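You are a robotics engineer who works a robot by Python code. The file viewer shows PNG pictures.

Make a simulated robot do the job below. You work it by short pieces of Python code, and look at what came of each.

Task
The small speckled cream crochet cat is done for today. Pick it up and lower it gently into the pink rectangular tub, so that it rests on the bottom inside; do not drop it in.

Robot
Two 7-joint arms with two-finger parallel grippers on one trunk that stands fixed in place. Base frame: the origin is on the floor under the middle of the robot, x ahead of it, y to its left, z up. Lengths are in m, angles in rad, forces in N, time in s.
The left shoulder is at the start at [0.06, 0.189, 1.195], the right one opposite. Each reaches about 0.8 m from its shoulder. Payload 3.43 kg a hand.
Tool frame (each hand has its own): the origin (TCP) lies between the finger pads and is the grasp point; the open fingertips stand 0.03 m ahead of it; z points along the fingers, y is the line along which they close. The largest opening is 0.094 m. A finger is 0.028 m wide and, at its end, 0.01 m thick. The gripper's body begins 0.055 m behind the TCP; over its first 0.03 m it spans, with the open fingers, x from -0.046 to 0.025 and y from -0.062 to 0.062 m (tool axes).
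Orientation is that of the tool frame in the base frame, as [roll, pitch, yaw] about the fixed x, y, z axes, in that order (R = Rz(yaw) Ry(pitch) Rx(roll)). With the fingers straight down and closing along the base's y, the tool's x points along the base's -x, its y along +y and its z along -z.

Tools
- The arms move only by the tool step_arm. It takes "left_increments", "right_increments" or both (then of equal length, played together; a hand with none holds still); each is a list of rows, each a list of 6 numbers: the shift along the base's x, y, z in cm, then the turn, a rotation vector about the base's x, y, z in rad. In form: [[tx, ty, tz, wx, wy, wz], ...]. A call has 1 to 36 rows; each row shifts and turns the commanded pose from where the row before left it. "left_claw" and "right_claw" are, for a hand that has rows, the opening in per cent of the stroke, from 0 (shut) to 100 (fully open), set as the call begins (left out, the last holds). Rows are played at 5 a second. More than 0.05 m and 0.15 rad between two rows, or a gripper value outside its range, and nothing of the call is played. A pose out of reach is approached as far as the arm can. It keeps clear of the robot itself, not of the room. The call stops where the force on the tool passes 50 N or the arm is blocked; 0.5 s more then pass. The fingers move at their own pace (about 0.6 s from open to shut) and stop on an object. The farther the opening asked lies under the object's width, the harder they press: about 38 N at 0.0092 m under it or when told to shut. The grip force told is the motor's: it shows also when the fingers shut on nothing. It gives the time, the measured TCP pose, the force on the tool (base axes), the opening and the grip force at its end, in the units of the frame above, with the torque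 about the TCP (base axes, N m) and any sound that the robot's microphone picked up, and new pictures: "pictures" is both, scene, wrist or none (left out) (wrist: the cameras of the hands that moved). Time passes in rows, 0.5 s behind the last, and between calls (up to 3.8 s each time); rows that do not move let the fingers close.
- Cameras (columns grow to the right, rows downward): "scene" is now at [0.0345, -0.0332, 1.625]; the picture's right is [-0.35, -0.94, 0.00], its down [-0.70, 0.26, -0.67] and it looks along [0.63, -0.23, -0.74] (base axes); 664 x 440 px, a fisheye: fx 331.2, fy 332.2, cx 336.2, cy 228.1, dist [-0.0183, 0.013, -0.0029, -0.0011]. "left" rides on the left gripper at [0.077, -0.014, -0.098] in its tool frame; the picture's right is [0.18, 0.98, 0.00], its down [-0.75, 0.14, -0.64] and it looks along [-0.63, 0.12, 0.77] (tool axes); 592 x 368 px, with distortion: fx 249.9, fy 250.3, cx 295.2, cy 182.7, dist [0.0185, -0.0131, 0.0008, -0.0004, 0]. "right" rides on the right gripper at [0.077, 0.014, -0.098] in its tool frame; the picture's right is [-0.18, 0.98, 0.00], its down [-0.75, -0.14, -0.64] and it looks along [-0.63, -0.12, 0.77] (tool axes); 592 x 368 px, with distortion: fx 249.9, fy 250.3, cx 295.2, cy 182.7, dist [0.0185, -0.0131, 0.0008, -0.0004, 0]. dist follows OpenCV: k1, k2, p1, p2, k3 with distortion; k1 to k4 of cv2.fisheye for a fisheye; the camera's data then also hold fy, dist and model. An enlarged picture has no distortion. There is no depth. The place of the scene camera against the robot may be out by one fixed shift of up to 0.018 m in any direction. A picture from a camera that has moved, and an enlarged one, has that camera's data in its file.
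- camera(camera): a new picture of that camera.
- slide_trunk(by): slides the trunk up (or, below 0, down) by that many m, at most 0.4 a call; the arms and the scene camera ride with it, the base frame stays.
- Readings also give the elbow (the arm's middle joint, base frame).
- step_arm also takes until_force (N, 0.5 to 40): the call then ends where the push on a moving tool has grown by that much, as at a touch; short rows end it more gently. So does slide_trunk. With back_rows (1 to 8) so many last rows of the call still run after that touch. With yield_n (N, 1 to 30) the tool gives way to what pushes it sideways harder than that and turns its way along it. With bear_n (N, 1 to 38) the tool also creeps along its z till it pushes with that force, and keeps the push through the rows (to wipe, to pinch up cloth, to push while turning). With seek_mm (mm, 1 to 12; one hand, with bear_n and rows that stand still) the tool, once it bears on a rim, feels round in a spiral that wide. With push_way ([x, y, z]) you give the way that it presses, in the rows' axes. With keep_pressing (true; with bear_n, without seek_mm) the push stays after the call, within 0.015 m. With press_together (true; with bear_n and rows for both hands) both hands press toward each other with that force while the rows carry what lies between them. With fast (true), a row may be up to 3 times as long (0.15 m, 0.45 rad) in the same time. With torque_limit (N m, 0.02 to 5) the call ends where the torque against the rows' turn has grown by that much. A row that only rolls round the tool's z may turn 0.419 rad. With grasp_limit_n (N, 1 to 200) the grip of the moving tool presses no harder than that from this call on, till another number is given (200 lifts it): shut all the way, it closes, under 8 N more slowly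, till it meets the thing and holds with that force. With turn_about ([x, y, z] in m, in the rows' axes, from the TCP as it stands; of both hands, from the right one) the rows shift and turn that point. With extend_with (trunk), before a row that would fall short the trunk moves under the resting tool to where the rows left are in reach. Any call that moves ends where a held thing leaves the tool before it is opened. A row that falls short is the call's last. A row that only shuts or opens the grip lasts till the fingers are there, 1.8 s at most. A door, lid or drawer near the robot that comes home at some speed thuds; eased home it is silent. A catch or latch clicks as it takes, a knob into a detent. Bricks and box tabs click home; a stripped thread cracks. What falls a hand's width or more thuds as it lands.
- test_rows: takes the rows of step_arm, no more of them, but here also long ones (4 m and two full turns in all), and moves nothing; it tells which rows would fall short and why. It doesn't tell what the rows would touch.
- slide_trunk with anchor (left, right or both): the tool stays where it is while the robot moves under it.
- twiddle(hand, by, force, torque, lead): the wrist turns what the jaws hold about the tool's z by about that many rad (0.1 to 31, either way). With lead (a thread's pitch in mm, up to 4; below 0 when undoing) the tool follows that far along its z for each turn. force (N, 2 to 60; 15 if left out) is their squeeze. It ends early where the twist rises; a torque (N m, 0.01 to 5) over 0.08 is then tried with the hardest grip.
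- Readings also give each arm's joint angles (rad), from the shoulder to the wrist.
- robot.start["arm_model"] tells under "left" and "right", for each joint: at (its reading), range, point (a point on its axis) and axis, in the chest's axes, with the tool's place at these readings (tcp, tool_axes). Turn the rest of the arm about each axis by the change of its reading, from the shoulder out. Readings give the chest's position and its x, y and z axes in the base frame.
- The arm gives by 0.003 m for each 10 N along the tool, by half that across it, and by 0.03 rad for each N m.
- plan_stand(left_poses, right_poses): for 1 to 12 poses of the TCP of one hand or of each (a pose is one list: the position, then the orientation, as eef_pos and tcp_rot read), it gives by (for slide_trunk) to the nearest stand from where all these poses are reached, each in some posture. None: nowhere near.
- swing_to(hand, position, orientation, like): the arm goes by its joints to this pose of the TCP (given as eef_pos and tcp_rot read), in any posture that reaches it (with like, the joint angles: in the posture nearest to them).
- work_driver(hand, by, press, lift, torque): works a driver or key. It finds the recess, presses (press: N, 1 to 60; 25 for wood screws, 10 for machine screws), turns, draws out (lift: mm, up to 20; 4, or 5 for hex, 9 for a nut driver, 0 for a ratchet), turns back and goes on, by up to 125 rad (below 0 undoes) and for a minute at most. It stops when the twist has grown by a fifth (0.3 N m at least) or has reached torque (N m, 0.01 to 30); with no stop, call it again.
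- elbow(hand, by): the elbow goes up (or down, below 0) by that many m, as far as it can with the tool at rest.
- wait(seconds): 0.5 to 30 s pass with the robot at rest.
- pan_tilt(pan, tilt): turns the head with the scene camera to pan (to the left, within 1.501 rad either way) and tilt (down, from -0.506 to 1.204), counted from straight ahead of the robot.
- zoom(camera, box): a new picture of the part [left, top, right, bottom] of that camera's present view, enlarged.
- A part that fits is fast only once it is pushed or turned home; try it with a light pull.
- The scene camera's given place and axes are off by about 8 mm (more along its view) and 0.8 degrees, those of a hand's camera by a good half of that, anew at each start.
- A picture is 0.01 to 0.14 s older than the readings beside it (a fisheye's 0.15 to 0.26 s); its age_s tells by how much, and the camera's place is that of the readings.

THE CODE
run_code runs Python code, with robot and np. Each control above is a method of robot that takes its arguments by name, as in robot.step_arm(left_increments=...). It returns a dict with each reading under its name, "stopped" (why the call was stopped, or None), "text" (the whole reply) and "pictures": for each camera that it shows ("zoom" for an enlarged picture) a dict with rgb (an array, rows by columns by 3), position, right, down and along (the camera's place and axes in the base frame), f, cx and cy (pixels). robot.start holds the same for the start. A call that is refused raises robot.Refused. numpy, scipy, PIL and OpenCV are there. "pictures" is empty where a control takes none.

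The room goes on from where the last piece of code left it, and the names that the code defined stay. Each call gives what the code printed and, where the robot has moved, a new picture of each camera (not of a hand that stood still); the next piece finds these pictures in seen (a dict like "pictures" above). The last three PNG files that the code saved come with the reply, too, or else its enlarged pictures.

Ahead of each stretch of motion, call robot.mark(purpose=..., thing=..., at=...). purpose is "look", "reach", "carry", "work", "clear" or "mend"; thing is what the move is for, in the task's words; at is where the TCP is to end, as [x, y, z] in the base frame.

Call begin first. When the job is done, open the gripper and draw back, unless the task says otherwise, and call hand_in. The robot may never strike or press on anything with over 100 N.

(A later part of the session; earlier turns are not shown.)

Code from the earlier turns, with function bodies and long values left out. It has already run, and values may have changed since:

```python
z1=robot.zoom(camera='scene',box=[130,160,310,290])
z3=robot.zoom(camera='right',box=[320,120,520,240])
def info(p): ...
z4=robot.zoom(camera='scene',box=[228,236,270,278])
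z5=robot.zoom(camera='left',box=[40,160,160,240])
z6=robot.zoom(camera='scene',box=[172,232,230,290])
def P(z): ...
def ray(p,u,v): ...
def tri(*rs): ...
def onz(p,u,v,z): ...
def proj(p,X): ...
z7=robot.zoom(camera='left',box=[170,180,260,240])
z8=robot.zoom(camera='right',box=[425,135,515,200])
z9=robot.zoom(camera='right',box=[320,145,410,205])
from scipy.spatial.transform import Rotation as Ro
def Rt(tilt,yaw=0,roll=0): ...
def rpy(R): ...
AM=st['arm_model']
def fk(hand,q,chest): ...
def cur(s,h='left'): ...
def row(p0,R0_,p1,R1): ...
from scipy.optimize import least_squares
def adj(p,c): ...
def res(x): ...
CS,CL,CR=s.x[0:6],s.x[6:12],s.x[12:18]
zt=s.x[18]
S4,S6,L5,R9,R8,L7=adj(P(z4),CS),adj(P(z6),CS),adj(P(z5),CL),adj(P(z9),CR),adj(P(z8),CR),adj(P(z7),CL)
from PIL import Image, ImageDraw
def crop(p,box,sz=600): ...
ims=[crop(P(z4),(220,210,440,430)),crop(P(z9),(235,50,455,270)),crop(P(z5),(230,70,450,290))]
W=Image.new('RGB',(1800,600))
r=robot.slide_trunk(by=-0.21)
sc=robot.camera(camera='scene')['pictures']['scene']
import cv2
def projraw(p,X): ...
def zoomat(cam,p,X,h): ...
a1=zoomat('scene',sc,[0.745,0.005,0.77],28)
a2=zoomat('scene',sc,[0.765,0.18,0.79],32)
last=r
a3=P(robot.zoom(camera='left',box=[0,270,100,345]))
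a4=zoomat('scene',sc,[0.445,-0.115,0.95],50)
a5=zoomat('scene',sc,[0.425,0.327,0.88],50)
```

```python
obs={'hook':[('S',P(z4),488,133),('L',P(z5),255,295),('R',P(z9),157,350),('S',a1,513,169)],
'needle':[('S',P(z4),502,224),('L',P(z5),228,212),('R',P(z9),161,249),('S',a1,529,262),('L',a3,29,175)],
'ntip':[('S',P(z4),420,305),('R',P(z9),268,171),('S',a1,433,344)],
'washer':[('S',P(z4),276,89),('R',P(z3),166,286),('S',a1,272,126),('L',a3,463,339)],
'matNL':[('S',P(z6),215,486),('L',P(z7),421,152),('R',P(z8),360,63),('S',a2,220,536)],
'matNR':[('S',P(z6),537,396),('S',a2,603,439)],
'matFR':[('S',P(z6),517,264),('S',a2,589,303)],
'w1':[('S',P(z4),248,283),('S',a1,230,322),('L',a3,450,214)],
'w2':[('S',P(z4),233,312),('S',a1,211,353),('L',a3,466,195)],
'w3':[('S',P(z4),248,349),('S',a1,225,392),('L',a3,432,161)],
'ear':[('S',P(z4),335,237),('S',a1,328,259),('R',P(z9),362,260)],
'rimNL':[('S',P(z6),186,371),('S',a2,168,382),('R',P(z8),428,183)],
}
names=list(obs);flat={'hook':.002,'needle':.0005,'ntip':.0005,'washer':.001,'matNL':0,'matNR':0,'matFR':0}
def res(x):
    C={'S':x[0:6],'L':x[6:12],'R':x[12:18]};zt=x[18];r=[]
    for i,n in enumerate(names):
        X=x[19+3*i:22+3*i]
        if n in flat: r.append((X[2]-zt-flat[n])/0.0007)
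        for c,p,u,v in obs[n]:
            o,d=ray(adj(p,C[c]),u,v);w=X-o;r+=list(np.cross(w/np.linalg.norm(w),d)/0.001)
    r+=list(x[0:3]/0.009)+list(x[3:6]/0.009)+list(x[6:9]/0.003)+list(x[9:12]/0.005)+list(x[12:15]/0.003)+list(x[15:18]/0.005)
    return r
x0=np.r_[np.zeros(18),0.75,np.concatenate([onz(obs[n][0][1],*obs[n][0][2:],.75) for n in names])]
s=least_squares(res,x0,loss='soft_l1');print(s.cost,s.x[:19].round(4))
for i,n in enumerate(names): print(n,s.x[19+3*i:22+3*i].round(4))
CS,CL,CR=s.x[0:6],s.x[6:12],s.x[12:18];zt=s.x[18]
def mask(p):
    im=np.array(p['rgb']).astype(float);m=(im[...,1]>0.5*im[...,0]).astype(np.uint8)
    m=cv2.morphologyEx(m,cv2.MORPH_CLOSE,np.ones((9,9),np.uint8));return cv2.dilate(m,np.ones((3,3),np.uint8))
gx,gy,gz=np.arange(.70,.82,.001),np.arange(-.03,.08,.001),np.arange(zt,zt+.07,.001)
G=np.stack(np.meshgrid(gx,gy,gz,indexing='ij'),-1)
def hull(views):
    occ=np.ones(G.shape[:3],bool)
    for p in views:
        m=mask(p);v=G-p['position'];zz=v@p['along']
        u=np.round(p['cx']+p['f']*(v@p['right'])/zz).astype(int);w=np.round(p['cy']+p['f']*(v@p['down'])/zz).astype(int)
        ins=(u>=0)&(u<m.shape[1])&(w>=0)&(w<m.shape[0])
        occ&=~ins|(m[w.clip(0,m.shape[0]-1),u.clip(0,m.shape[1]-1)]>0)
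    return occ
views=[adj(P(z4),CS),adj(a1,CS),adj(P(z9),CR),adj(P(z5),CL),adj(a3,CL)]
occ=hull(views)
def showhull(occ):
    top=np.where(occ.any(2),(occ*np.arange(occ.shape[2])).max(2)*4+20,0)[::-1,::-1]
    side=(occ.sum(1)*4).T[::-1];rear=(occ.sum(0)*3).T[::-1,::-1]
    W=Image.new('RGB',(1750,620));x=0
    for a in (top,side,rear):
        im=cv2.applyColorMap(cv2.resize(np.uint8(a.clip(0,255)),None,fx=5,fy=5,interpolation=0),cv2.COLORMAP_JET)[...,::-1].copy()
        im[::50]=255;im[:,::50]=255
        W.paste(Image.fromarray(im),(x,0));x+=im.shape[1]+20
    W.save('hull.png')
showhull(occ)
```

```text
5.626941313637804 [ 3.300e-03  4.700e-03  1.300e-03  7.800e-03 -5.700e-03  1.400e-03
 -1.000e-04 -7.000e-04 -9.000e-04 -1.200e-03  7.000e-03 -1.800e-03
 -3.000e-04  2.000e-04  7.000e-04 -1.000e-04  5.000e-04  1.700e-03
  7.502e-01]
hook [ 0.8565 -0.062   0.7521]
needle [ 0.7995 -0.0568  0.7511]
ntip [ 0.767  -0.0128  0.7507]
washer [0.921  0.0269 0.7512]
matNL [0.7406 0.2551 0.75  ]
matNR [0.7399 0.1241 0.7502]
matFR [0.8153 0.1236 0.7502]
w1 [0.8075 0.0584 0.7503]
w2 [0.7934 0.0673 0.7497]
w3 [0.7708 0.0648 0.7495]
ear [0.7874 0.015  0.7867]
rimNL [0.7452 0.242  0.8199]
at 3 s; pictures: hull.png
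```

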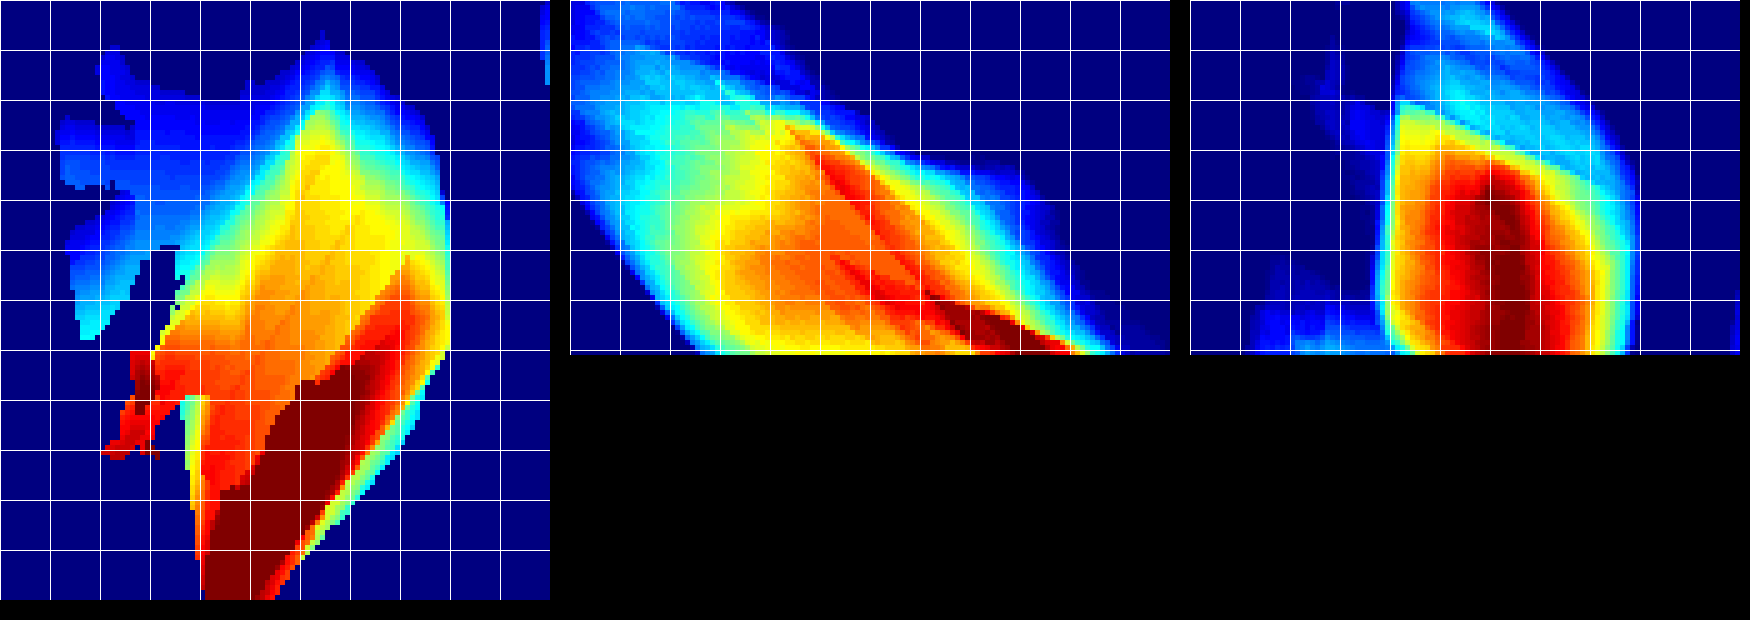

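```python
def prof(n,a=0.22):
    t=(np.arange(n)+.5)/n;v=np.minimum(1,np.minimum(t,1-t)/a);v=np.sin(v*np.pi/2);s=np.cumsum(v);return s/s[-1]
def mkrows(p0,R0_,poses):
    rows=[]
    for p,R in poses: rows.append(row(p0,R0_,p,R));p0,R0_=np.array(p),R
    a=np.array(rows);print('max step',np.linalg.norm(a[:,:3],axis=1).max().round(2),np.linalg.norm(a[:,3:],axis=1).max().round(3))
    return rows
p0,Rc=cur(last)
pg=np.array([0.72,0.022,0.87]);A0=np.array([0,20.8,20.8]);A1=np.array([40,-14,-155.])
poses=[(p0+(pg-p0)*s+np.array([0,0,0.03*np.sin(np.pi*s)]),Rt(*(A0+(A1-A0)*s))) for s in prof(23)]
rows=mkrows(p0,Rc,poses)
print(robot.test_rows(left_increments=rows)['text'])
```

```text
max step 2.29 0.138
every row is in reach
at 3 s; pictures: scene
```

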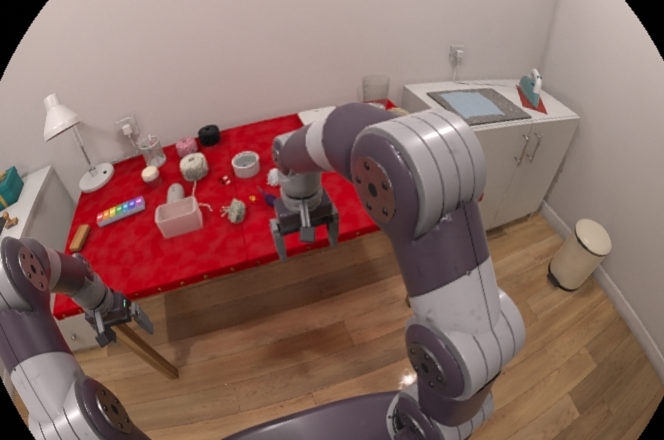

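```python
robot.mark(purpose='reach',thing='small speckled cream crochet cat',at=pg.tolist())
last=robot.step_arm(left_increments=rows,pictures='wrist');print(last['text'])
lc=last['pictures']['left'];info(lc)
b1=zoomat('left',lc,[0.755,0.025,0.77],60);info(b1)
```

```text
clock: 8.7
left_eef_pos: [0.7207, 0.0219, 0.8704]
left_tcp_rot: [-2.799, -0.62, -0.79]
left_ft_force: [-0.3, 0.4, 0.0]
left_torque: [0.01, 0.01, -0.01]
left_gripper_width: 0.0939
left_grasp_force: 0.1
left_joint angles: [-0.25, 0.967, 0.14, 0.909, -0.014, 0.428, 2.721]
left_elbow: [0.3363, 0.1184, 1.1151]
right_eef_pos: [0.4454, -0.1156, 0.9272]
right_tcp_rot: [-3.14, -0.002, -3.141]
right_ft_force: [-0.3, -0.1, 0.5]
right_torque: [0.02, -0.01, 0.0]
right_gripper_width: 0.0941
right_grasp_force: 0.0
right_joint angles: [-0.187, 0.262, 0.248, 1.67, 0.0, 0.962, 0.188]
right_elbow: [0.2052, -0.1619, 1.2612]
left joints allow a turn about the tool's z of: [5.76, -0.175]
trunk travel left (down, up): [-0.557, 0.433]
chest position: [0.0012, 0.0001, 0.9846]
chest axes: [[1.0, 0.0, -0.0022], [0.0, 1.0, 0.0002], [0.0022, -0.0002, 1.0]]
head pan, tilt: [-0.356, 0.834]
{'position': array([0.7101, 0.003 , 0.9954]), 'right': array([-0.4198, -0.8932, -0.1612]), 'down': array([-0.9062,  0.4226,  0.0182]), 'along': array([ 0.0519,  0.1536, -0.9868]), 'f': 249.9, 'cx': 295.2, 'cy': 182.7, 'fy': 250.3, 'dist': array([ 0.0185, -0.0131,  0.0008, -0.0004,  0.    ]), 'model': 'radial', 'age_s': 0.024} (368, 592, 3)
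{'position': array([0.7101, 0.003 , 0.9954]), 'right': array([-0.4198, -0.8932, -0.1612]), 'down': array([-0.9062,  0.4226,  0.0182]), 'along': array([ 0.0519,  0.1536, -0.9868]), 'f': 779.7, 'cx': 305.7, 'cy': 309.9, 'age_s': 0.024} (373, 592, 3)
at 9 s; pictures: scene, left, 093_zoom.png
```

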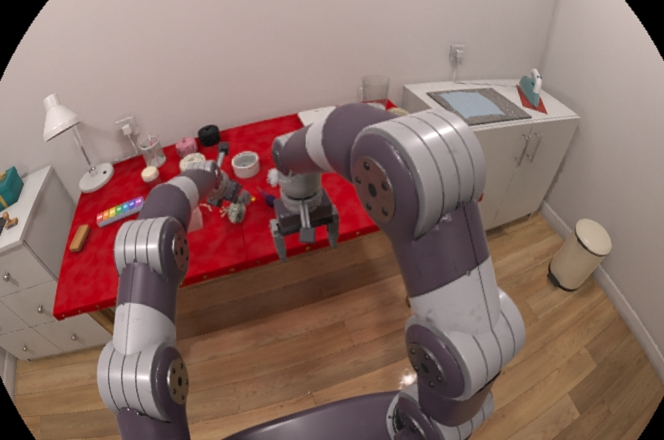

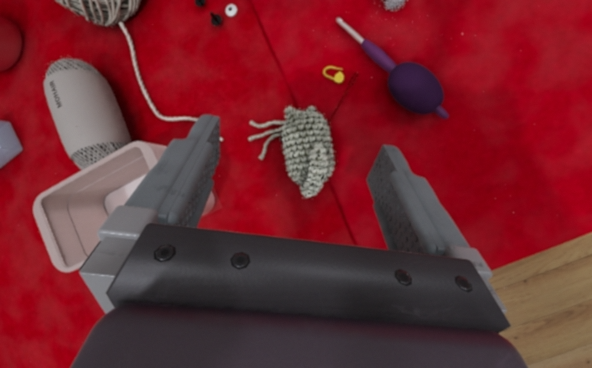

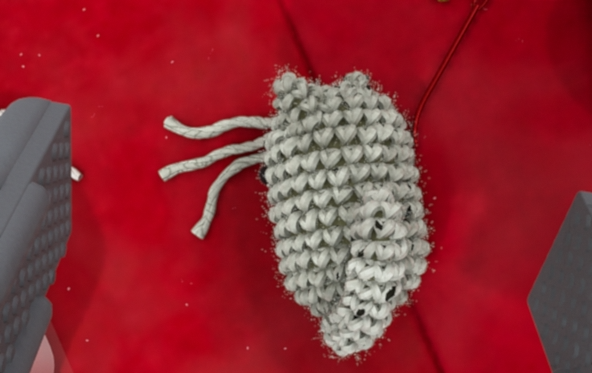

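```python
b2=P(robot.zoom(camera='left',box=[20,130,240,280]));info(b2)
b3=P(robot.zoom(camera='left',box=[200,0,400,125]));info(b3)
sc2=seen['scene']
b4=zoomat('scene',sc2,[0.73,0.02,0.80],28);info(b4)
```

```text
{'position': array([0.7101, 0.003 , 0.9954]), 'right': array([-0.4198, -0.8932, -0.1612]), 'down': array([-0.9062,  0.4226,  0.0182]), 'along': array([ 0.0519,  0.1536, -0.9868]), 'f': 624.2, 'cx': 707.2, 'cy': 131.6, 'age_s': 0.024} (373, 592, 3)
{'position': array([0.7101, 0.003 , 0.9954]), 'right': array([-0.4198, -0.8932, -0.1612]), 'down': array([-0.9062,  0.4226,  0.0182]), 'along': array([ 0.0519,  0.1536, -0.9868]), 'f': 742.0, 'cx': 281.6, 'cy': 541.4, 'age_s': 0.024} (373, 592, 3)
{'position': array([ 0.035 , -0.0345,  1.4149]), 'right': array([-3.488e-01, -9.372e-01,  5.000e-04]), 'down': array([-0.6962,  0.2587, -0.6697]), 'along': array([ 0.6275, -0.2339, -0.7427]), 'f': 2477.0, 'cx': 1175.7, 'cy': 500.6, 'age_s': 0.198} (664, 664, 3)
at 9 s; pictures: 095_zoom.png, 096_zoom.png, 097_zoom.png
```

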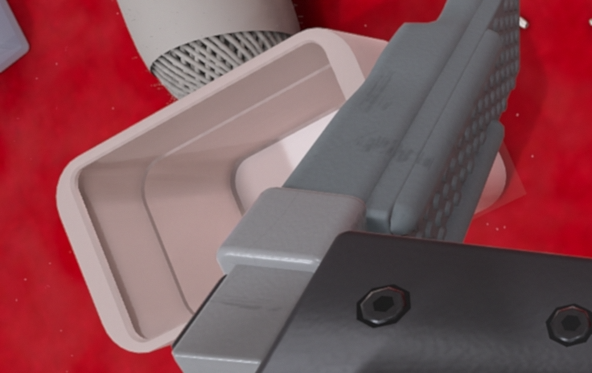

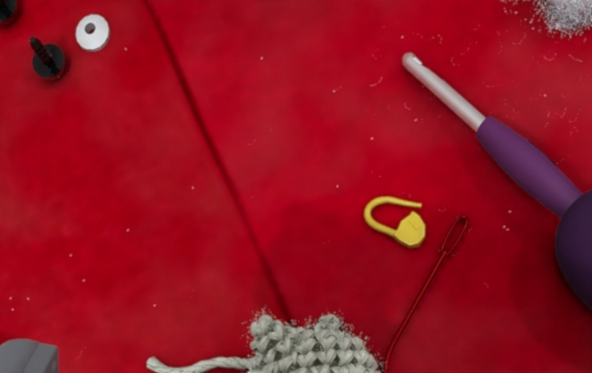

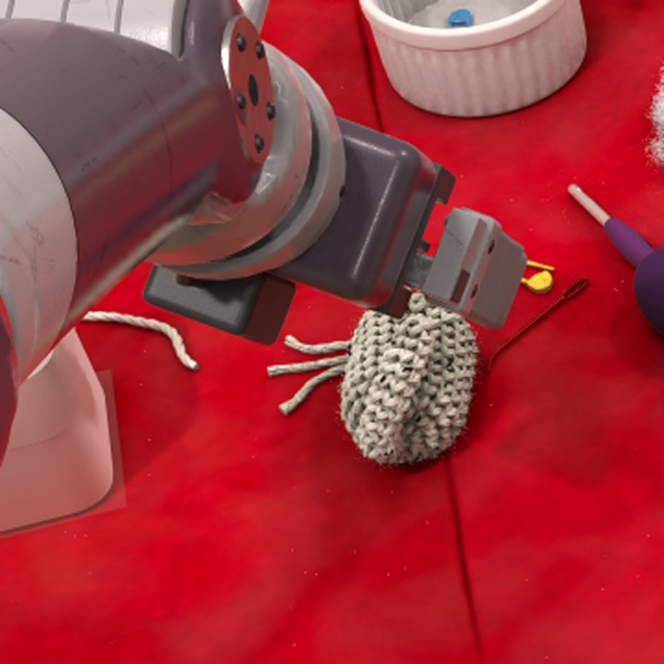

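```python
def adj(p,c):
    q=dict(p);M=np.stack([p['right'],p['down'],p['along']],1);M2=M@Ro.from_rotvec(c[3:]).as_matrix()
    q['position']=p['position']+M@c[:3];q['right'],q['down'],q['along']=M2.T
    return q
obs['hook'].append(('L',b3,407,57));obs['needle'].append(('L',b3,464,217));obs['washer'].append(('L',b3,92,32))
obs['w1'].append(('L',b1,168,123));obs['w2'].append(('L',b1,162,174));obs['w3'].append(('L',b1,197,234))
obs['ear'].append(('L',b1,287,77));obs['matNR'].append(('L',b2,527,193))
s=least_squares(res,s.x,loss='soft_l1');print(s.cost,s.x[:19].round(4))
for i,n in enumerate(names): print(n,s.x[19+3*i:22+3*i].round(4))
CS,CL,CR=s.x[0:6],s.x[6:12],s.x[12:18];zt=s.x[18]
gz=np.arange(zt,zt+.0695,.001);G=np.stack(np.meshgrid(gx,gy,gz,indexing='ij'),-1)
B1,B2=adj(b1,CL),adj(b2,CL)
views=[adj(P(z4),CS),adj(a1,CS),adj(P(z9),CR),adj(P(z5),CL),adj(a3,CL),B1]
occ=hull(views);showhull(occ)
print('tailtip',tri(ray(B1,376,197),ray(views[1],362,300),ray(views[3],268,212)))
print('tailbase',tri(ray(B1,345,350),ray(views[1],322,425),ray(views[4],120,165)))
def ortho(p,z,x0,x1,y0,y1,k):
    X,Y=np.meshgrid(np.arange(x1,x0,-1/k),np.arange(y1,y0,-1/k),indexing='ij')
    v=np.stack([X,Y,np.full_like(X,z)],-1)-p['position'];zz=v@p['along']
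    im=cv2.remap(np.uint8(p['rgb']),np.float32(p['cx']+p['f']*(v@p['right'])/zz),np.float32(p['cy']+p['f']*(v@p['down'])/zz),cv2.INTER_CUBIC)
    for x in np.arange(x0,x1+1e-6,.01):
        j=int(round((x1-x)*k));cv2.line(im,(0,j),(im.shape[1],j),(0,200,255),1);cv2.putText(im,'%.2f'%x,(0,j),0,.4,(255,255,0))
    for y in np.arange(y0,y1+1e-6,.01):
        j=int(round((y1-y)*k));cv2.line(im,(j,0),(j,im.shape[0]),(0,200,255),1);cv2.putText(im,'%.2f'%y,(j,12),0,.4,(255,255,0))
    return im
Image.fromarray(ortho(B1,0.771,.70,.82,-.03,.08,7000)).save('o1.png')
Image.fromarray(ortho(B2,0.82,.72,.84,.08,.27,5000)).save('o2.png')
```

```text
10.857534768636338 [-5.500e-03 -5.000e-04  9.000e-04  1.100e-03 -6.500e-03  5.600e-03
 -3.300e-03 -1.900e-03 -1.200e-03  9.700e-03  2.500e-03  3.700e-03
 -8.000e-04 -8.000e-04  1.000e-04  3.400e-03  5.000e-04 -1.600e-03
  7.483e-01]
hook [ 0.853  -0.0632  0.7504]
needle [ 0.7974 -0.0576  0.7489]
ntip [ 0.7645 -0.0138  0.7488]
washer [0.918  0.026  0.7493]
matNL [0.7384 0.2537 0.7482]
matNR [0.7376 0.1231 0.7483]
matFR [0.8126 0.1225 0.7483]
w1 [0.8037 0.0572 0.7491]
w2 [0.7895 0.0663 0.7488]
w3 [0.7662 0.064  0.749 ]
ear [0.7868 0.0139 0.783 ]
rimNL [0.7435 0.2409 0.8175]
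tailtip (array([0.7418, 0.0045, 0.7971]), [0.0022, 0.0012, 0.0032])
tailbase (array([0.7096, 0.0305, 0.7775]), [0.0025, 0.0027, 0.0018])
at 9 s; pictures: hull.png, o1.png, o2.png
```

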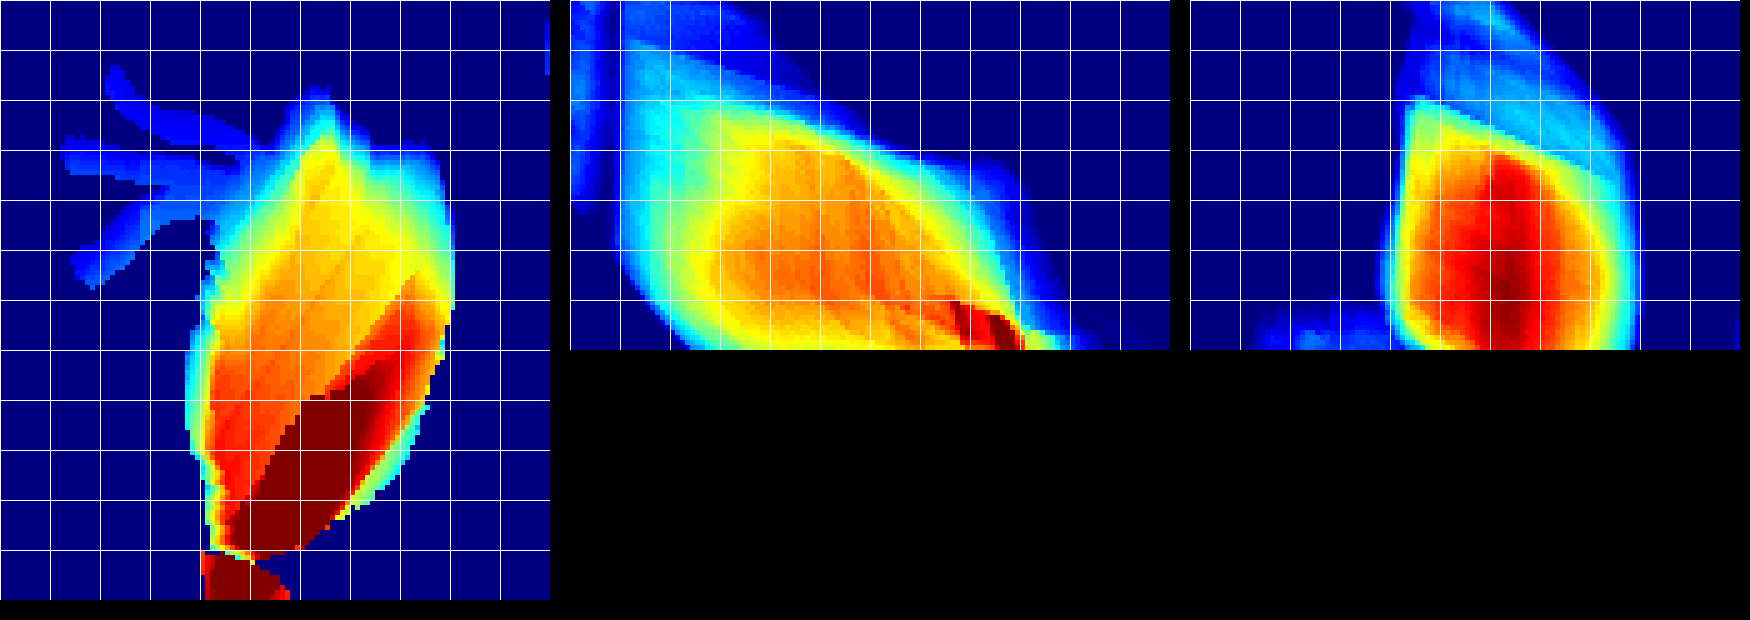

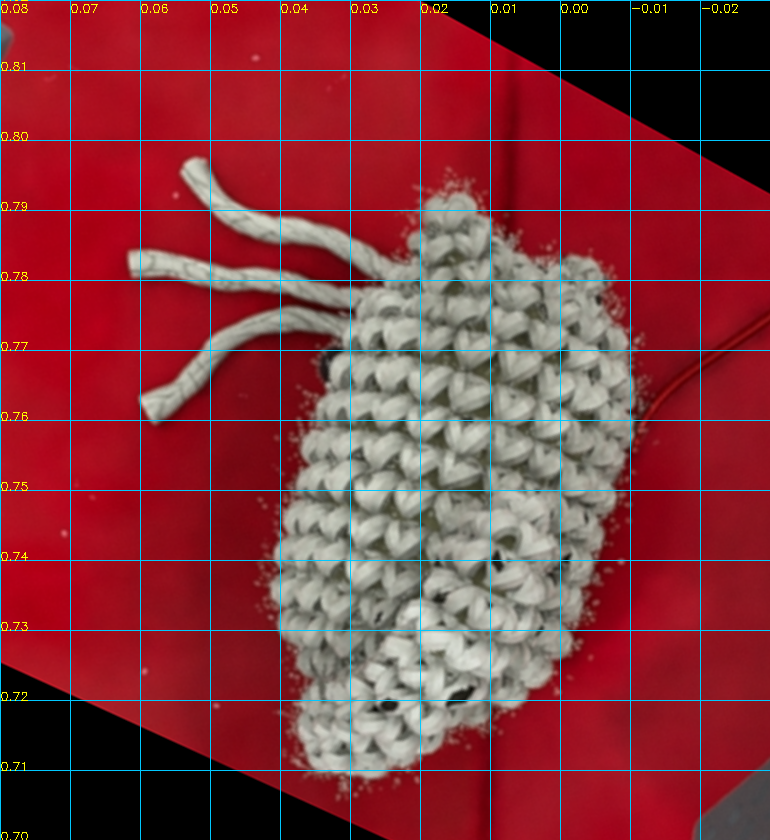

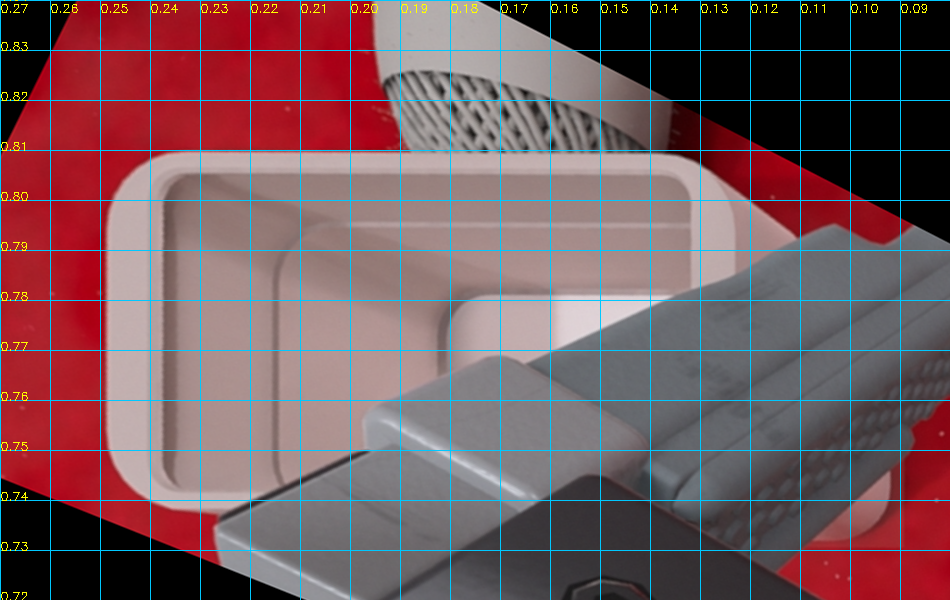

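```python
W=Image.new('RGB',(1800,660))
for i,k in enumerate((5,1,4)):
    W.paste(Image.fromarray(ortho(views[k],0.7495,.73,.83,-.01,.08,6500)),(600*i,0))
W.save('strands.png')
def virt(p,C,half=0.05,n=600):
    al=np.array(C)-p['position'];d=np.linalg.norm(al);al/=d
    rt=np.cross(al,[0,0,1.]) if abs(al[2])<0.9 else np.cross(al,[1.,0,0]);rt/=np.linalg.norm(rt);dn=np.cross(al,rt)
    f=n/2/half*d;u,v=np.meshgrid(np.arange(n),np.arange(n))
    D=al+((u-n/2)/f)[...,None]*rt+((v-n/2)/f)[...,None]*dn;zz=D@p['along']
    im=cv2.remap(np.uint8(p['rgb']),np.float32(p['cx']+p['f']*(D@p['right'])/zz),np.float32(p['cy']+p['f']*(D@p['down'])/zz),cv2.INTER_CUBIC)
    return dict(rgb=im,position=p['position'],right=rt,down=dn,along=al,f=f,cx=n/2,cy=n/2)
VV=[virt(p,[0.748,0.015,0.775]) for p in views]
def sheet(ims,name):
    W=Image.new('RGB',(1800,600*((len(ims)+2)//3)))
    for i,m in enumerate(ims): W.paste(Image.fromarray(m),(600*(i%3),600*(i//3)))
    W.save(name)
sheet([v['rgb'] for v in VV],'six.png')
```

```text
at 9 s; pictures: strands.png, six.png
```

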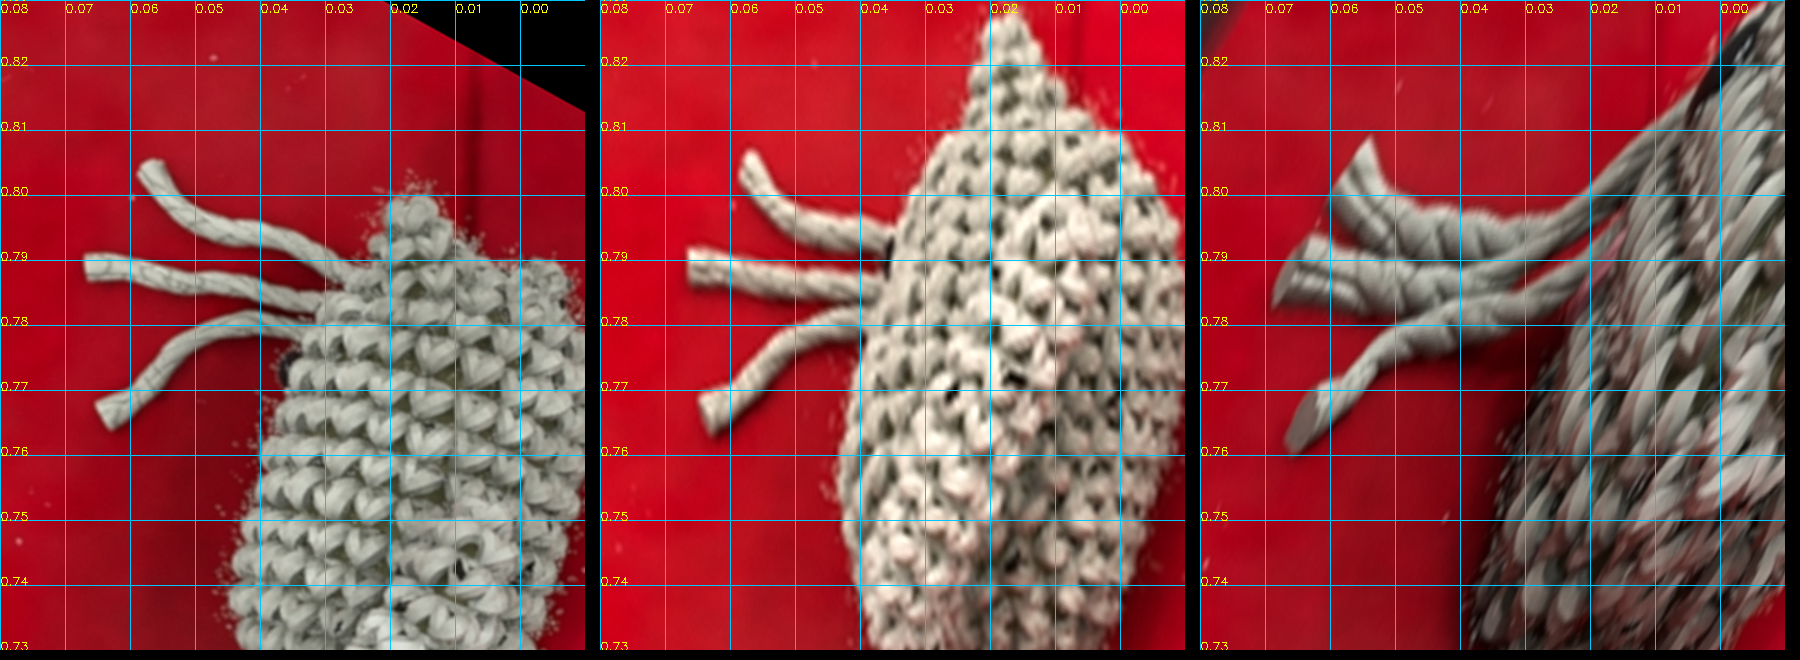

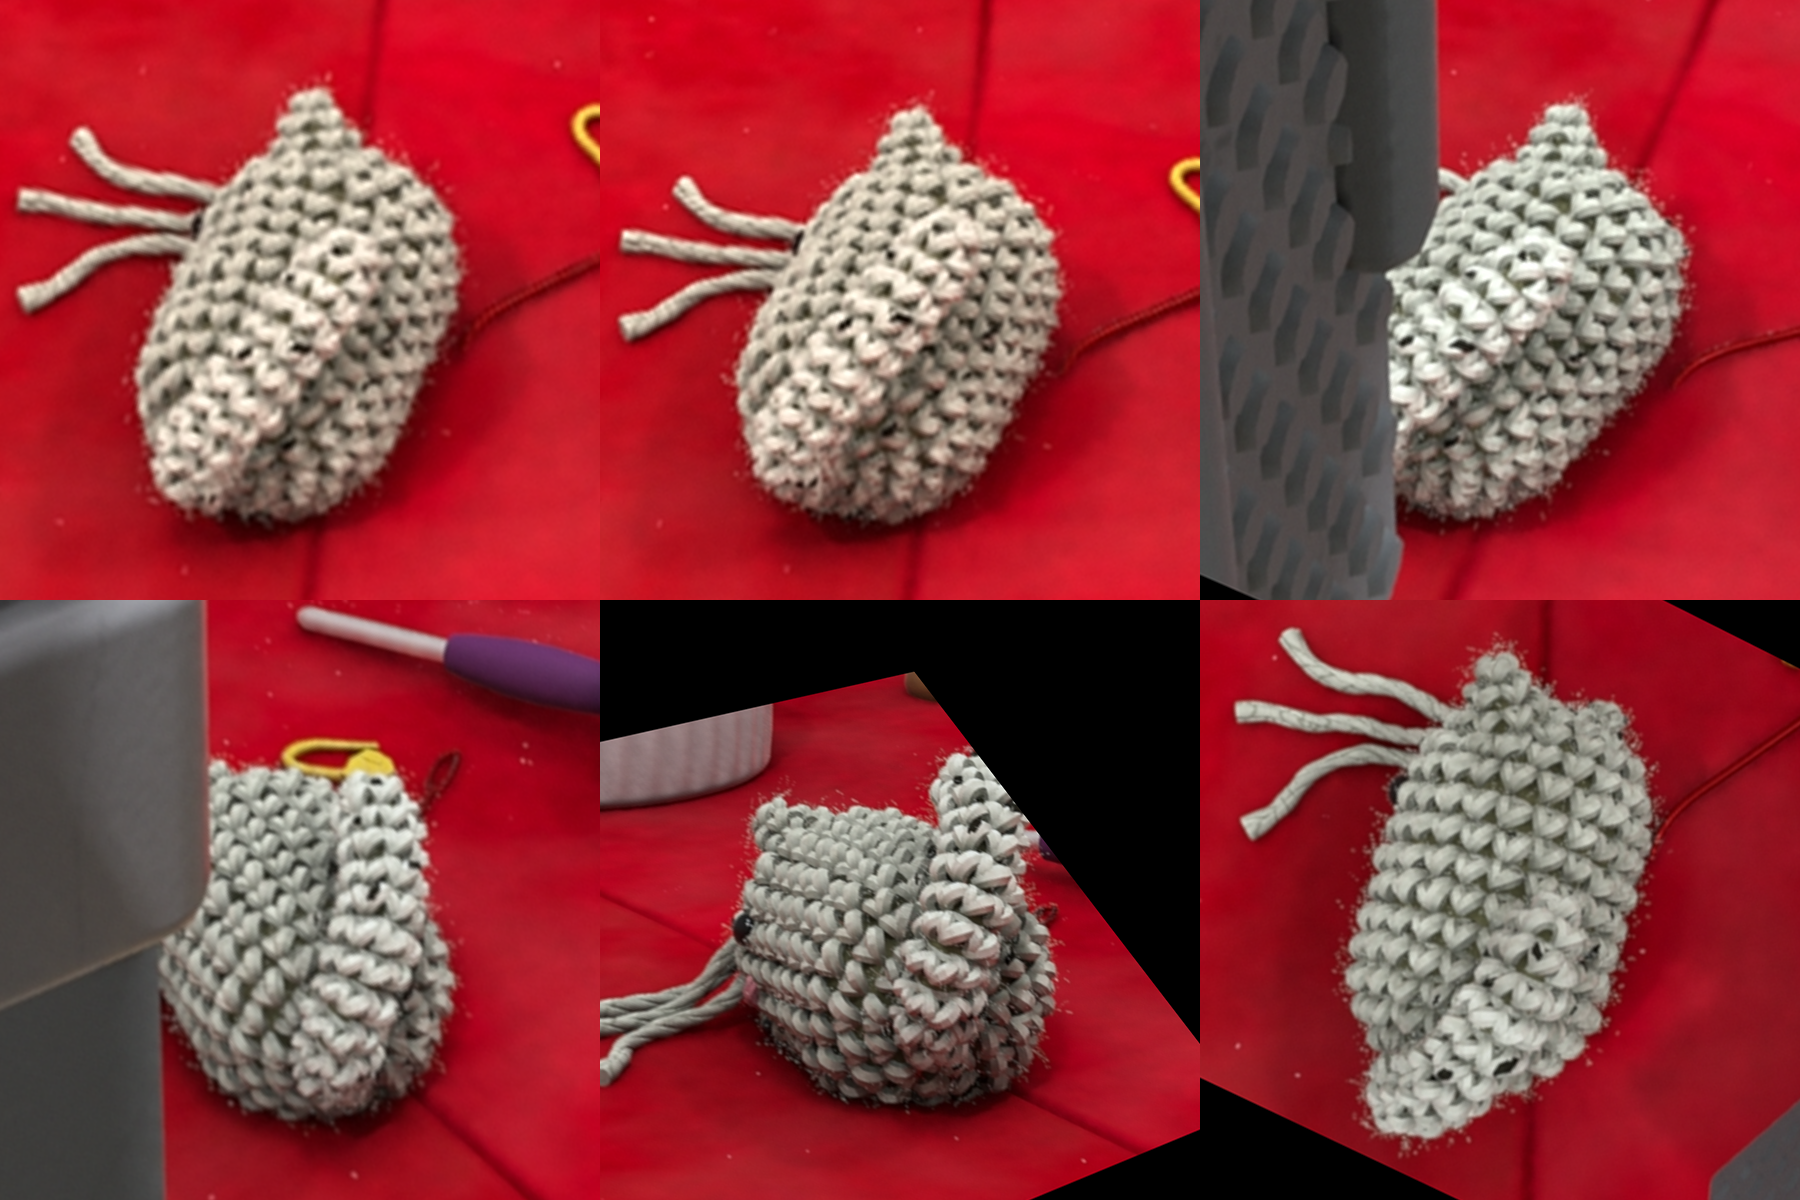

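```python
def T(d): return tri(*[ray(VV[k],*uv) for k,uv in d.items()])
print('A',T({0:(300,348),1:(301,316),2:(261,346),5:(303,467)}))
print('B',T({0:(242,353),1:(245,323),2:(205,342),3:(374,291),5:(242,474)}))
print('C',T({0:(335,247),3:(376,182),4:(358,177),5:(345,352)}))
print('C2',T({0:(335,247),5:(345,352)}))
print('D',T({0:(293,276),1:(287,257),2:(272,273),5:(287,386)}))
print('eye',T({0:(198,225),1:(197,240),4:(143,325),5:(197,193)}))
for d in [{0:(340,270),1:(340,250),2:(330,272),3:(380,210),4:(372,195),5:(355,335)},{3:(380,280),4:(378,260),5:(335,390)},{3:(372,340),4:(365,310),5:(295,440)},{3:(350,410),4:(350,370),5:(240,480)},{0:(200,460),1:(200,450),3:(338,465),4:(335,420),5:(210,495)}]: print(T(d))
tail=np.array([[0.7405,0.0055,0.7955],[0.733,0.0095,0.793],[0.725,0.016,0.788],[0.719,0.024,0.780],[0.716,0.029,0.771]])
body=np.array([[0.738,0.0205,0.7685],[0.750,0.016,0.769],[0.762,0.012,0.7695]])
ims=[]
for v in VV:
    im=v['rgb'].copy()
    for pts,rr,col in ((tail,0.008,(0,255,0)),(body,0.021,(0,200,255))):
        for X in pts: cv2.circle(im,tuple(int(a) for a in proj(v,X)),int(rr*v['f']/np.linalg.norm(X-v['position'])),col,1)
    ims.append(im)
sheet(ims,'six.png')
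```

```text
A (array([0.7197, 0.0132, 0.7966]), [0.0001, 0.0003, 0.0006, 0.0004])
B (array([0.7185, 0.0221, 0.7962]), [0.0004, 0.0002, 0.0008, 0.0005, 0.0005])
C (array([0.7381, 0.0082, 0.7992]), [0.0011, 0.002, 0.0027, 0.0019])
C2 (array([0.7359, 0.0079, 0.8033]), [0.0007, 0.0007])
D (array([0.7317, 0.0154, 0.7996]), [0.0006, 0.0008, 0.0008, 0.0005])
eye (array([0.768 , 0.0335, 0.7694]), [0.0002, 0.0004, 0.0004, 0.0003])
(array([0.7389, 0.007 , 0.7944]), [0.001, 0.001, 0.0003, 0.0013, 0.0006, 0.0013])
(array([0.7328, 0.0096, 0.7849]), [0.0006, 0.0007, 0.0009])
(array([0.7258, 0.0167, 0.7796]), [0.0009, 0.0015, 0.0016])
(array([0.7193, 0.0256, 0.7731]), [0.0012, 0.001, 0.0011])
(array([0.7174, 0.0302, 0.767 ]), [0.0015, 0.0013, 0.0004, 0.0016, 0.0016])
at 9 s; pictures: six.png
```

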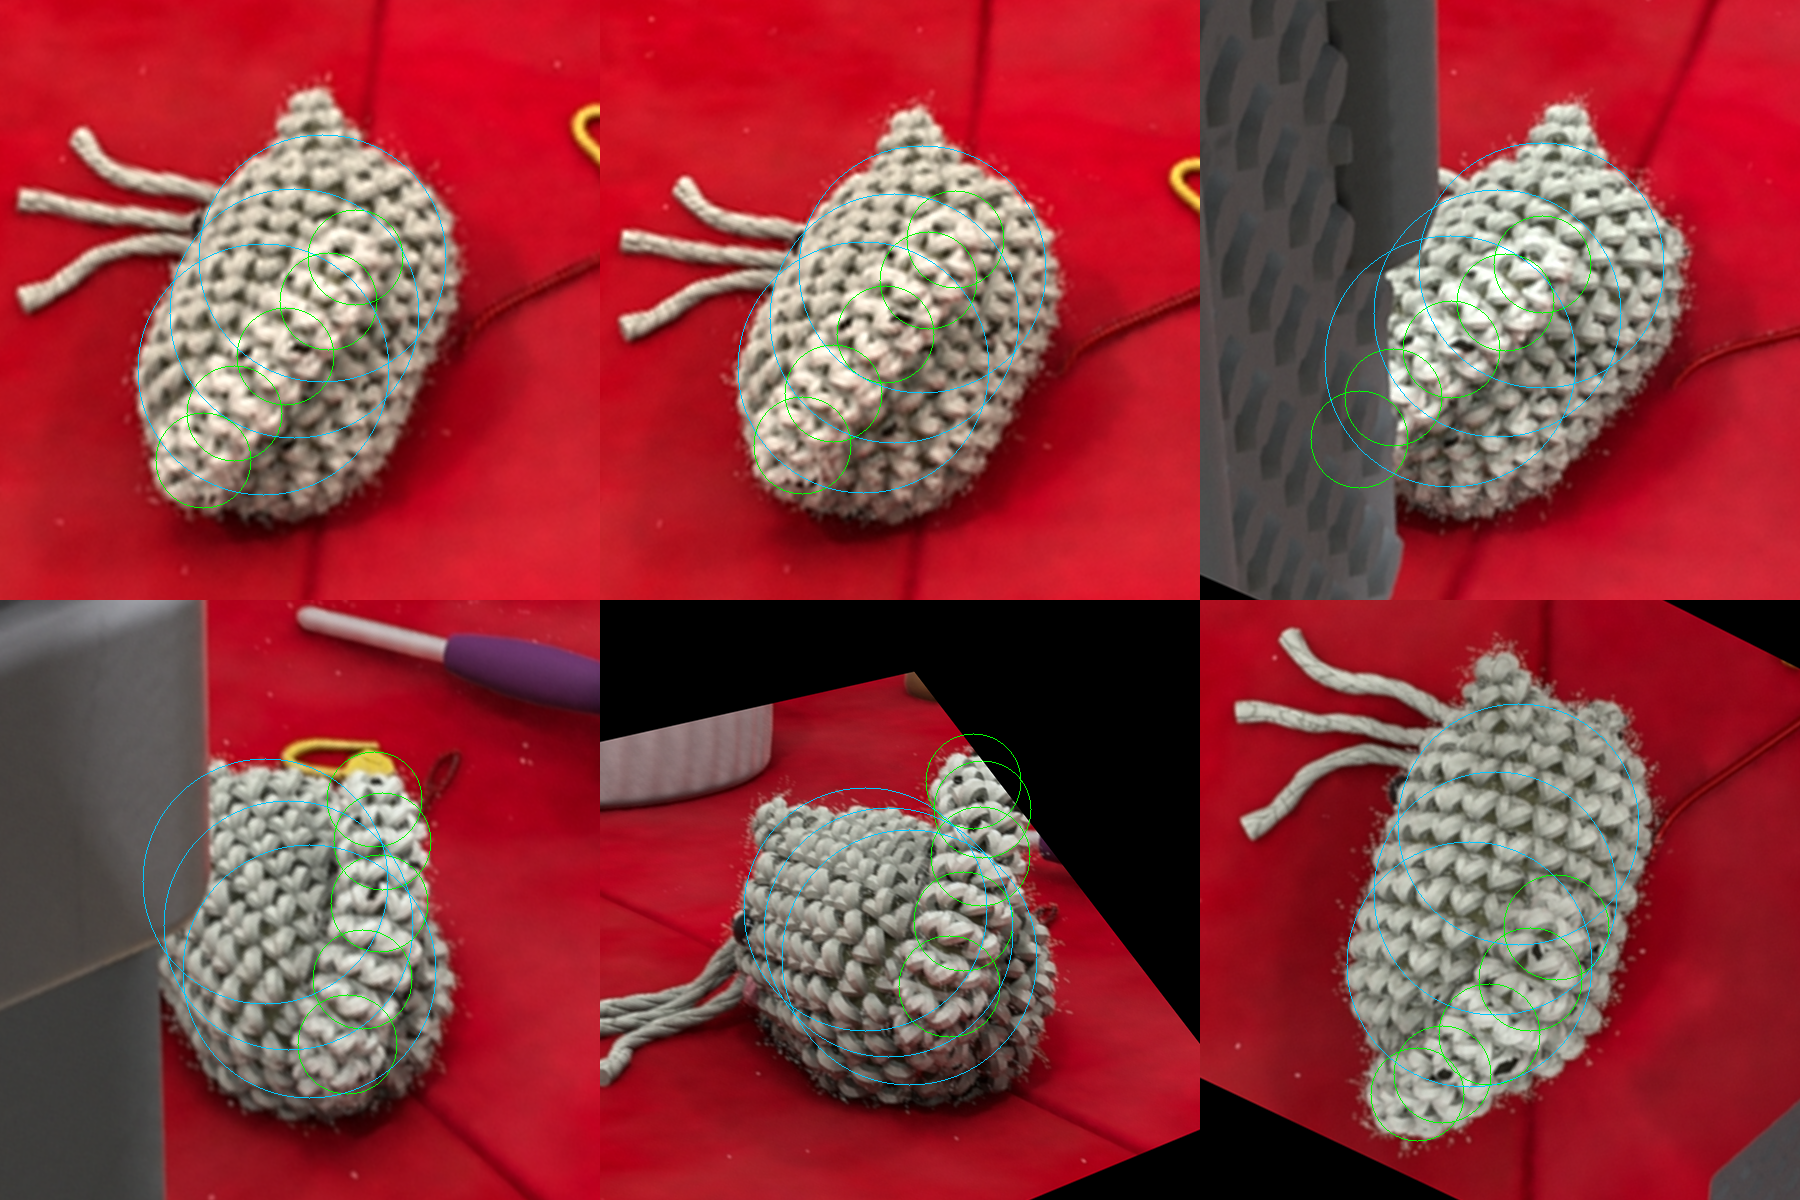

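```python
tail=np.array([[0.738,0.0065,0.7958,.007],[0.731,0.010,0.794,.008],[0.723,0.016,0.790,.008],[0.718,0.024,0.782,.008],[0.716,0.029,0.771,.008]])
body=np.array([[0.738,0.0195,0.768,.0215],[0.750,0.0155,0.768,.0215],[0.762,0.011,0.768,.021],[0.783,0.0145,0.781,.005],[0.780,-0.002,0.760,.006],[0.731,0.011,0.762,.012]])
SP=np.vstack([tail,body]);C0=np.array([0.749,0.016,0.768]);ax=np.array([np.cos(np.radians(-18)),np.sin(np.radians(-18)),0])
def boxpts(x0,x1,y0,y1,z0,z1,h=0.004):
    g=[np.linspace(a,b,max(2,int((b-a)/h)+1)) for a,b in ((x0,x1),(y0,y1),(z0,z1))]
    A=np.stack(np.meshgrid(*g,indexing='ij'),-1);m=np.ones(A.shape[:3],bool);m[1:-1,1:-1,1:-1]=False;return A[m]
def gpts(w):
    f=np.vstack([boxpts(-.014,.014,w/2,w/2+t,a,b) for t,a,b in ((.010,.005,.03),(.016,-.03,.005),(.02,-.055,-.03))])
    return np.vstack([f,f*[1,-1,1],boxpts(-.046,.025,-.062,.062,-.085,-.055,.008)])
TC=np.array([0.7745,0.188]);TI=np.array([0.0325,0.054]);TO=np.array([0.0372,0.0645]);ZR=0.8185
def sdb(p,h):
    q=np.abs(p-TC)-h;return np.linalg.norm(np.maximum(q,0),axis=-1)+np.minimum(q.max(-1),0)
def dtub(X):
    d=np.maximum(sdb(X[:,:2],TO),-sdb(X[:,:2],TI));dz=X[:,2]-ZR
    return np.hypot(np.maximum(d,0),np.maximum(dz,0))+np.minimum(np.maximum(d,dz),0)
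chest=np.array(last['chest position']);SH=chest+AM['left']['point'][1]
def Rpick(th,lam,hd=-32):
    return Ro.from_euler('z',hd,degrees=True).as_matrix()@Ro.from_euler('x',-lam,degrees=True).as_matrix()@Rt(th,0,180)
GP=np.array([0.733,0.009,0.7947])
def pickpose(th,lam,hd=-32,off=(-0.003,0,0.024)):
    R=Rpick(th,lam,hd);return GP-R@np.array(off),R
G26=gpts(0.026);G16=gpts(0.015)
def evalp(th,lam,D,rho,cx,cy,fl=0.006,hd=-32):
    p,R=pickpose(th,lam,hd)
    Q=Ro.from_euler('z',D,degrees=True).as_matrix()@Ro.from_rotvec(-ax*np.radians(rho)).as_matrix()
    C=np.array([cx,cy,C0[2]+fl]);p2=C+Q@(p-C0);R2=Q@R
    sp=C+(SP[:,:3]-C0)@Q.T
    cc=(-sdb(sp[:,:2],TI)-SP[:,3]).min();fc=dtub(p2+G26@R2.T).min()
    return cc,fc,np.linalg.norm(p2-0.205*R2[:,2]-SH),np.linalg.norm(p-0.205*R[:,2]-SH),p2,R2
out=[]
for lam in (0,5,10):
  for rho in (0,10,20,30):
    best=None
    for th in (30,35,40,45,50,55,60):
      for D in (85,90,95,100,105):
        for cx in (0.772,0.7745,0.777):
          for cy in (0.188,0.195):
            cc,fc,r2,r1,_,_=evalp(th,lam,D,rho,cx,cy);sc_=min(cc,fc,0.594-r2,0.594-r1)
            if best is None or sc_>best[0]: best=(sc_,th,D,cx,cy,cc,fc,r2,r1)
    print(lam,rho,np.round(best,4).tolist())
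for th in (35,45,55):
  for lam in (0,5,10):
    p,R=pickpose(th,lam);X=p+G16@R.T
    print(th,lam,'body clr',min((np.linalg.norm(X-b[:3],axis=1)-b[3]).min() for b in body).round(4),'lowest',X[:,2].min().round(4))
```

```text
0 0 [-0.0323, 60.0, 85.0, 0.772, 0.195, 0.0041, -0.0048, 0.6263, 0.5175]
0 10 [-0.0085, 55.0, 85.0, 0.772, 0.195, 0.0041, -0.0022, 0.6025, 0.5254]
0 20 [-0.0019, 30.0, 85.0, 0.777, 0.188, 0.0013, -0.0019, 0.5904, 0.5912]
0 30 [-0.0018, 50.0, 85.0, 0.772, 0.188, 0.004, -0.0018, 0.5552, 0.5353]
5 0 [-0.0229, 60.0, 85.0, 0.772, 0.195, 0.0041, -0.0044, 0.6169, 0.5217]
5 10 [-0.002, 45.0, 85.0, 0.772, 0.188, 0.0041, -0.002, 0.5946, 0.5526]
5 20 [-0.0015, 50.0, 90.0, 0.7745, 0.188, 0.0063, -0.0015, 0.5845, 0.5405]
5 30 [-0.0016, 50.0, 85.0, 0.772, 0.188, 0.004, -0.0016, 0.5464, 0.5405]
10 0 [-0.0136, 55.0, 85.0, 0.772, 0.195, 0.0041, -0.0022, 0.6076, 0.5351]
10 10 [-0.0015, 60.0, 85.0, 0.777, 0.195, 0.0022, -0.0015, 0.5906, 0.5262]
10 20 [-0.0015, 50.0, 90.0, 0.7745, 0.188, 0.0063, -0.0015, 0.5743, 0.546]
10 30 [-0.0012, 45.0, 85.0, 0.772, 0.188, 0.004, -0.0012, 0.5331, 0.5585]
35 0 body clr -0.0054 lowest 0.7835
35 5 body clr -0.0065 lowest 0.782
35 10 body clr -0.0077 lowest 0.7806
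45 0 body clr -0.0066 lowest 0.7827
45 5 body clr -0.0077 lowest 0.7812
45 10 body clr -0.0089 lowest 0.7798
55 0 body clr -0.0072 lowest 0.7822
55 5 body clr -0.0083 lowest 0.7808
55 10 body clr -0.0096 lowest 0.7794
at 9 s; pictures: none, as the robot has not moved
```

```python
S6,A2,R8=adj(P(z6),CS),adj(a2,CS),adj(P(z8),CR)
W=Image.new('RGB',(1900,1200))
for i,p in enumerate((S6,A2,B2,R8)): W.paste(Image.fromarray(ortho(p,0.818,.72,.84,.08,.27,5000)),(950*(i%2),600*(i//2)))
W.save('tub4.png')
pT,RT=cur(last)
def tolocal(p):
    q=dict(p);q['position']=RT.T@(p['position']-pT)
    for k in ('right','down','along'): q[k]=RT.T@p[k]
    return q
f1=P(robot.zoom(camera='left',box=[70,105,280,236]));f2=P(robot.zoom(camera='left',box=[320,135,530,266]))
W=Image.new('RGB',(1776,560))
for i,(p,sg) in enumerate(((f1,-1),(f2,1))):
    q=tolocal(adj(p,CL));im=cv2.resize(np.uint8(p['rgb']),None,fx=1.5,fy=1.5,interpolation=cv2.INTER_CUBIC)
    for z,t in ((.03,.01),(.005,.01),(.005,.016),(-.03,.016),(-.055,.02)):
        pts=np.array([proj(q,[x,sg*(0.047+y),z])*1.5 for x,y in ((-.014,0),(.014,0),(.014,t),(-.014,t))]).astype(np.int32)
        cv2.polylines(im,[pts],True,(0,255,0),1)
    W.paste(Image.fromarray(im),(888*i,0))
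W.save('fing.png')
```

```text
at 9 s; pictures: tub4.png, fing.png
```

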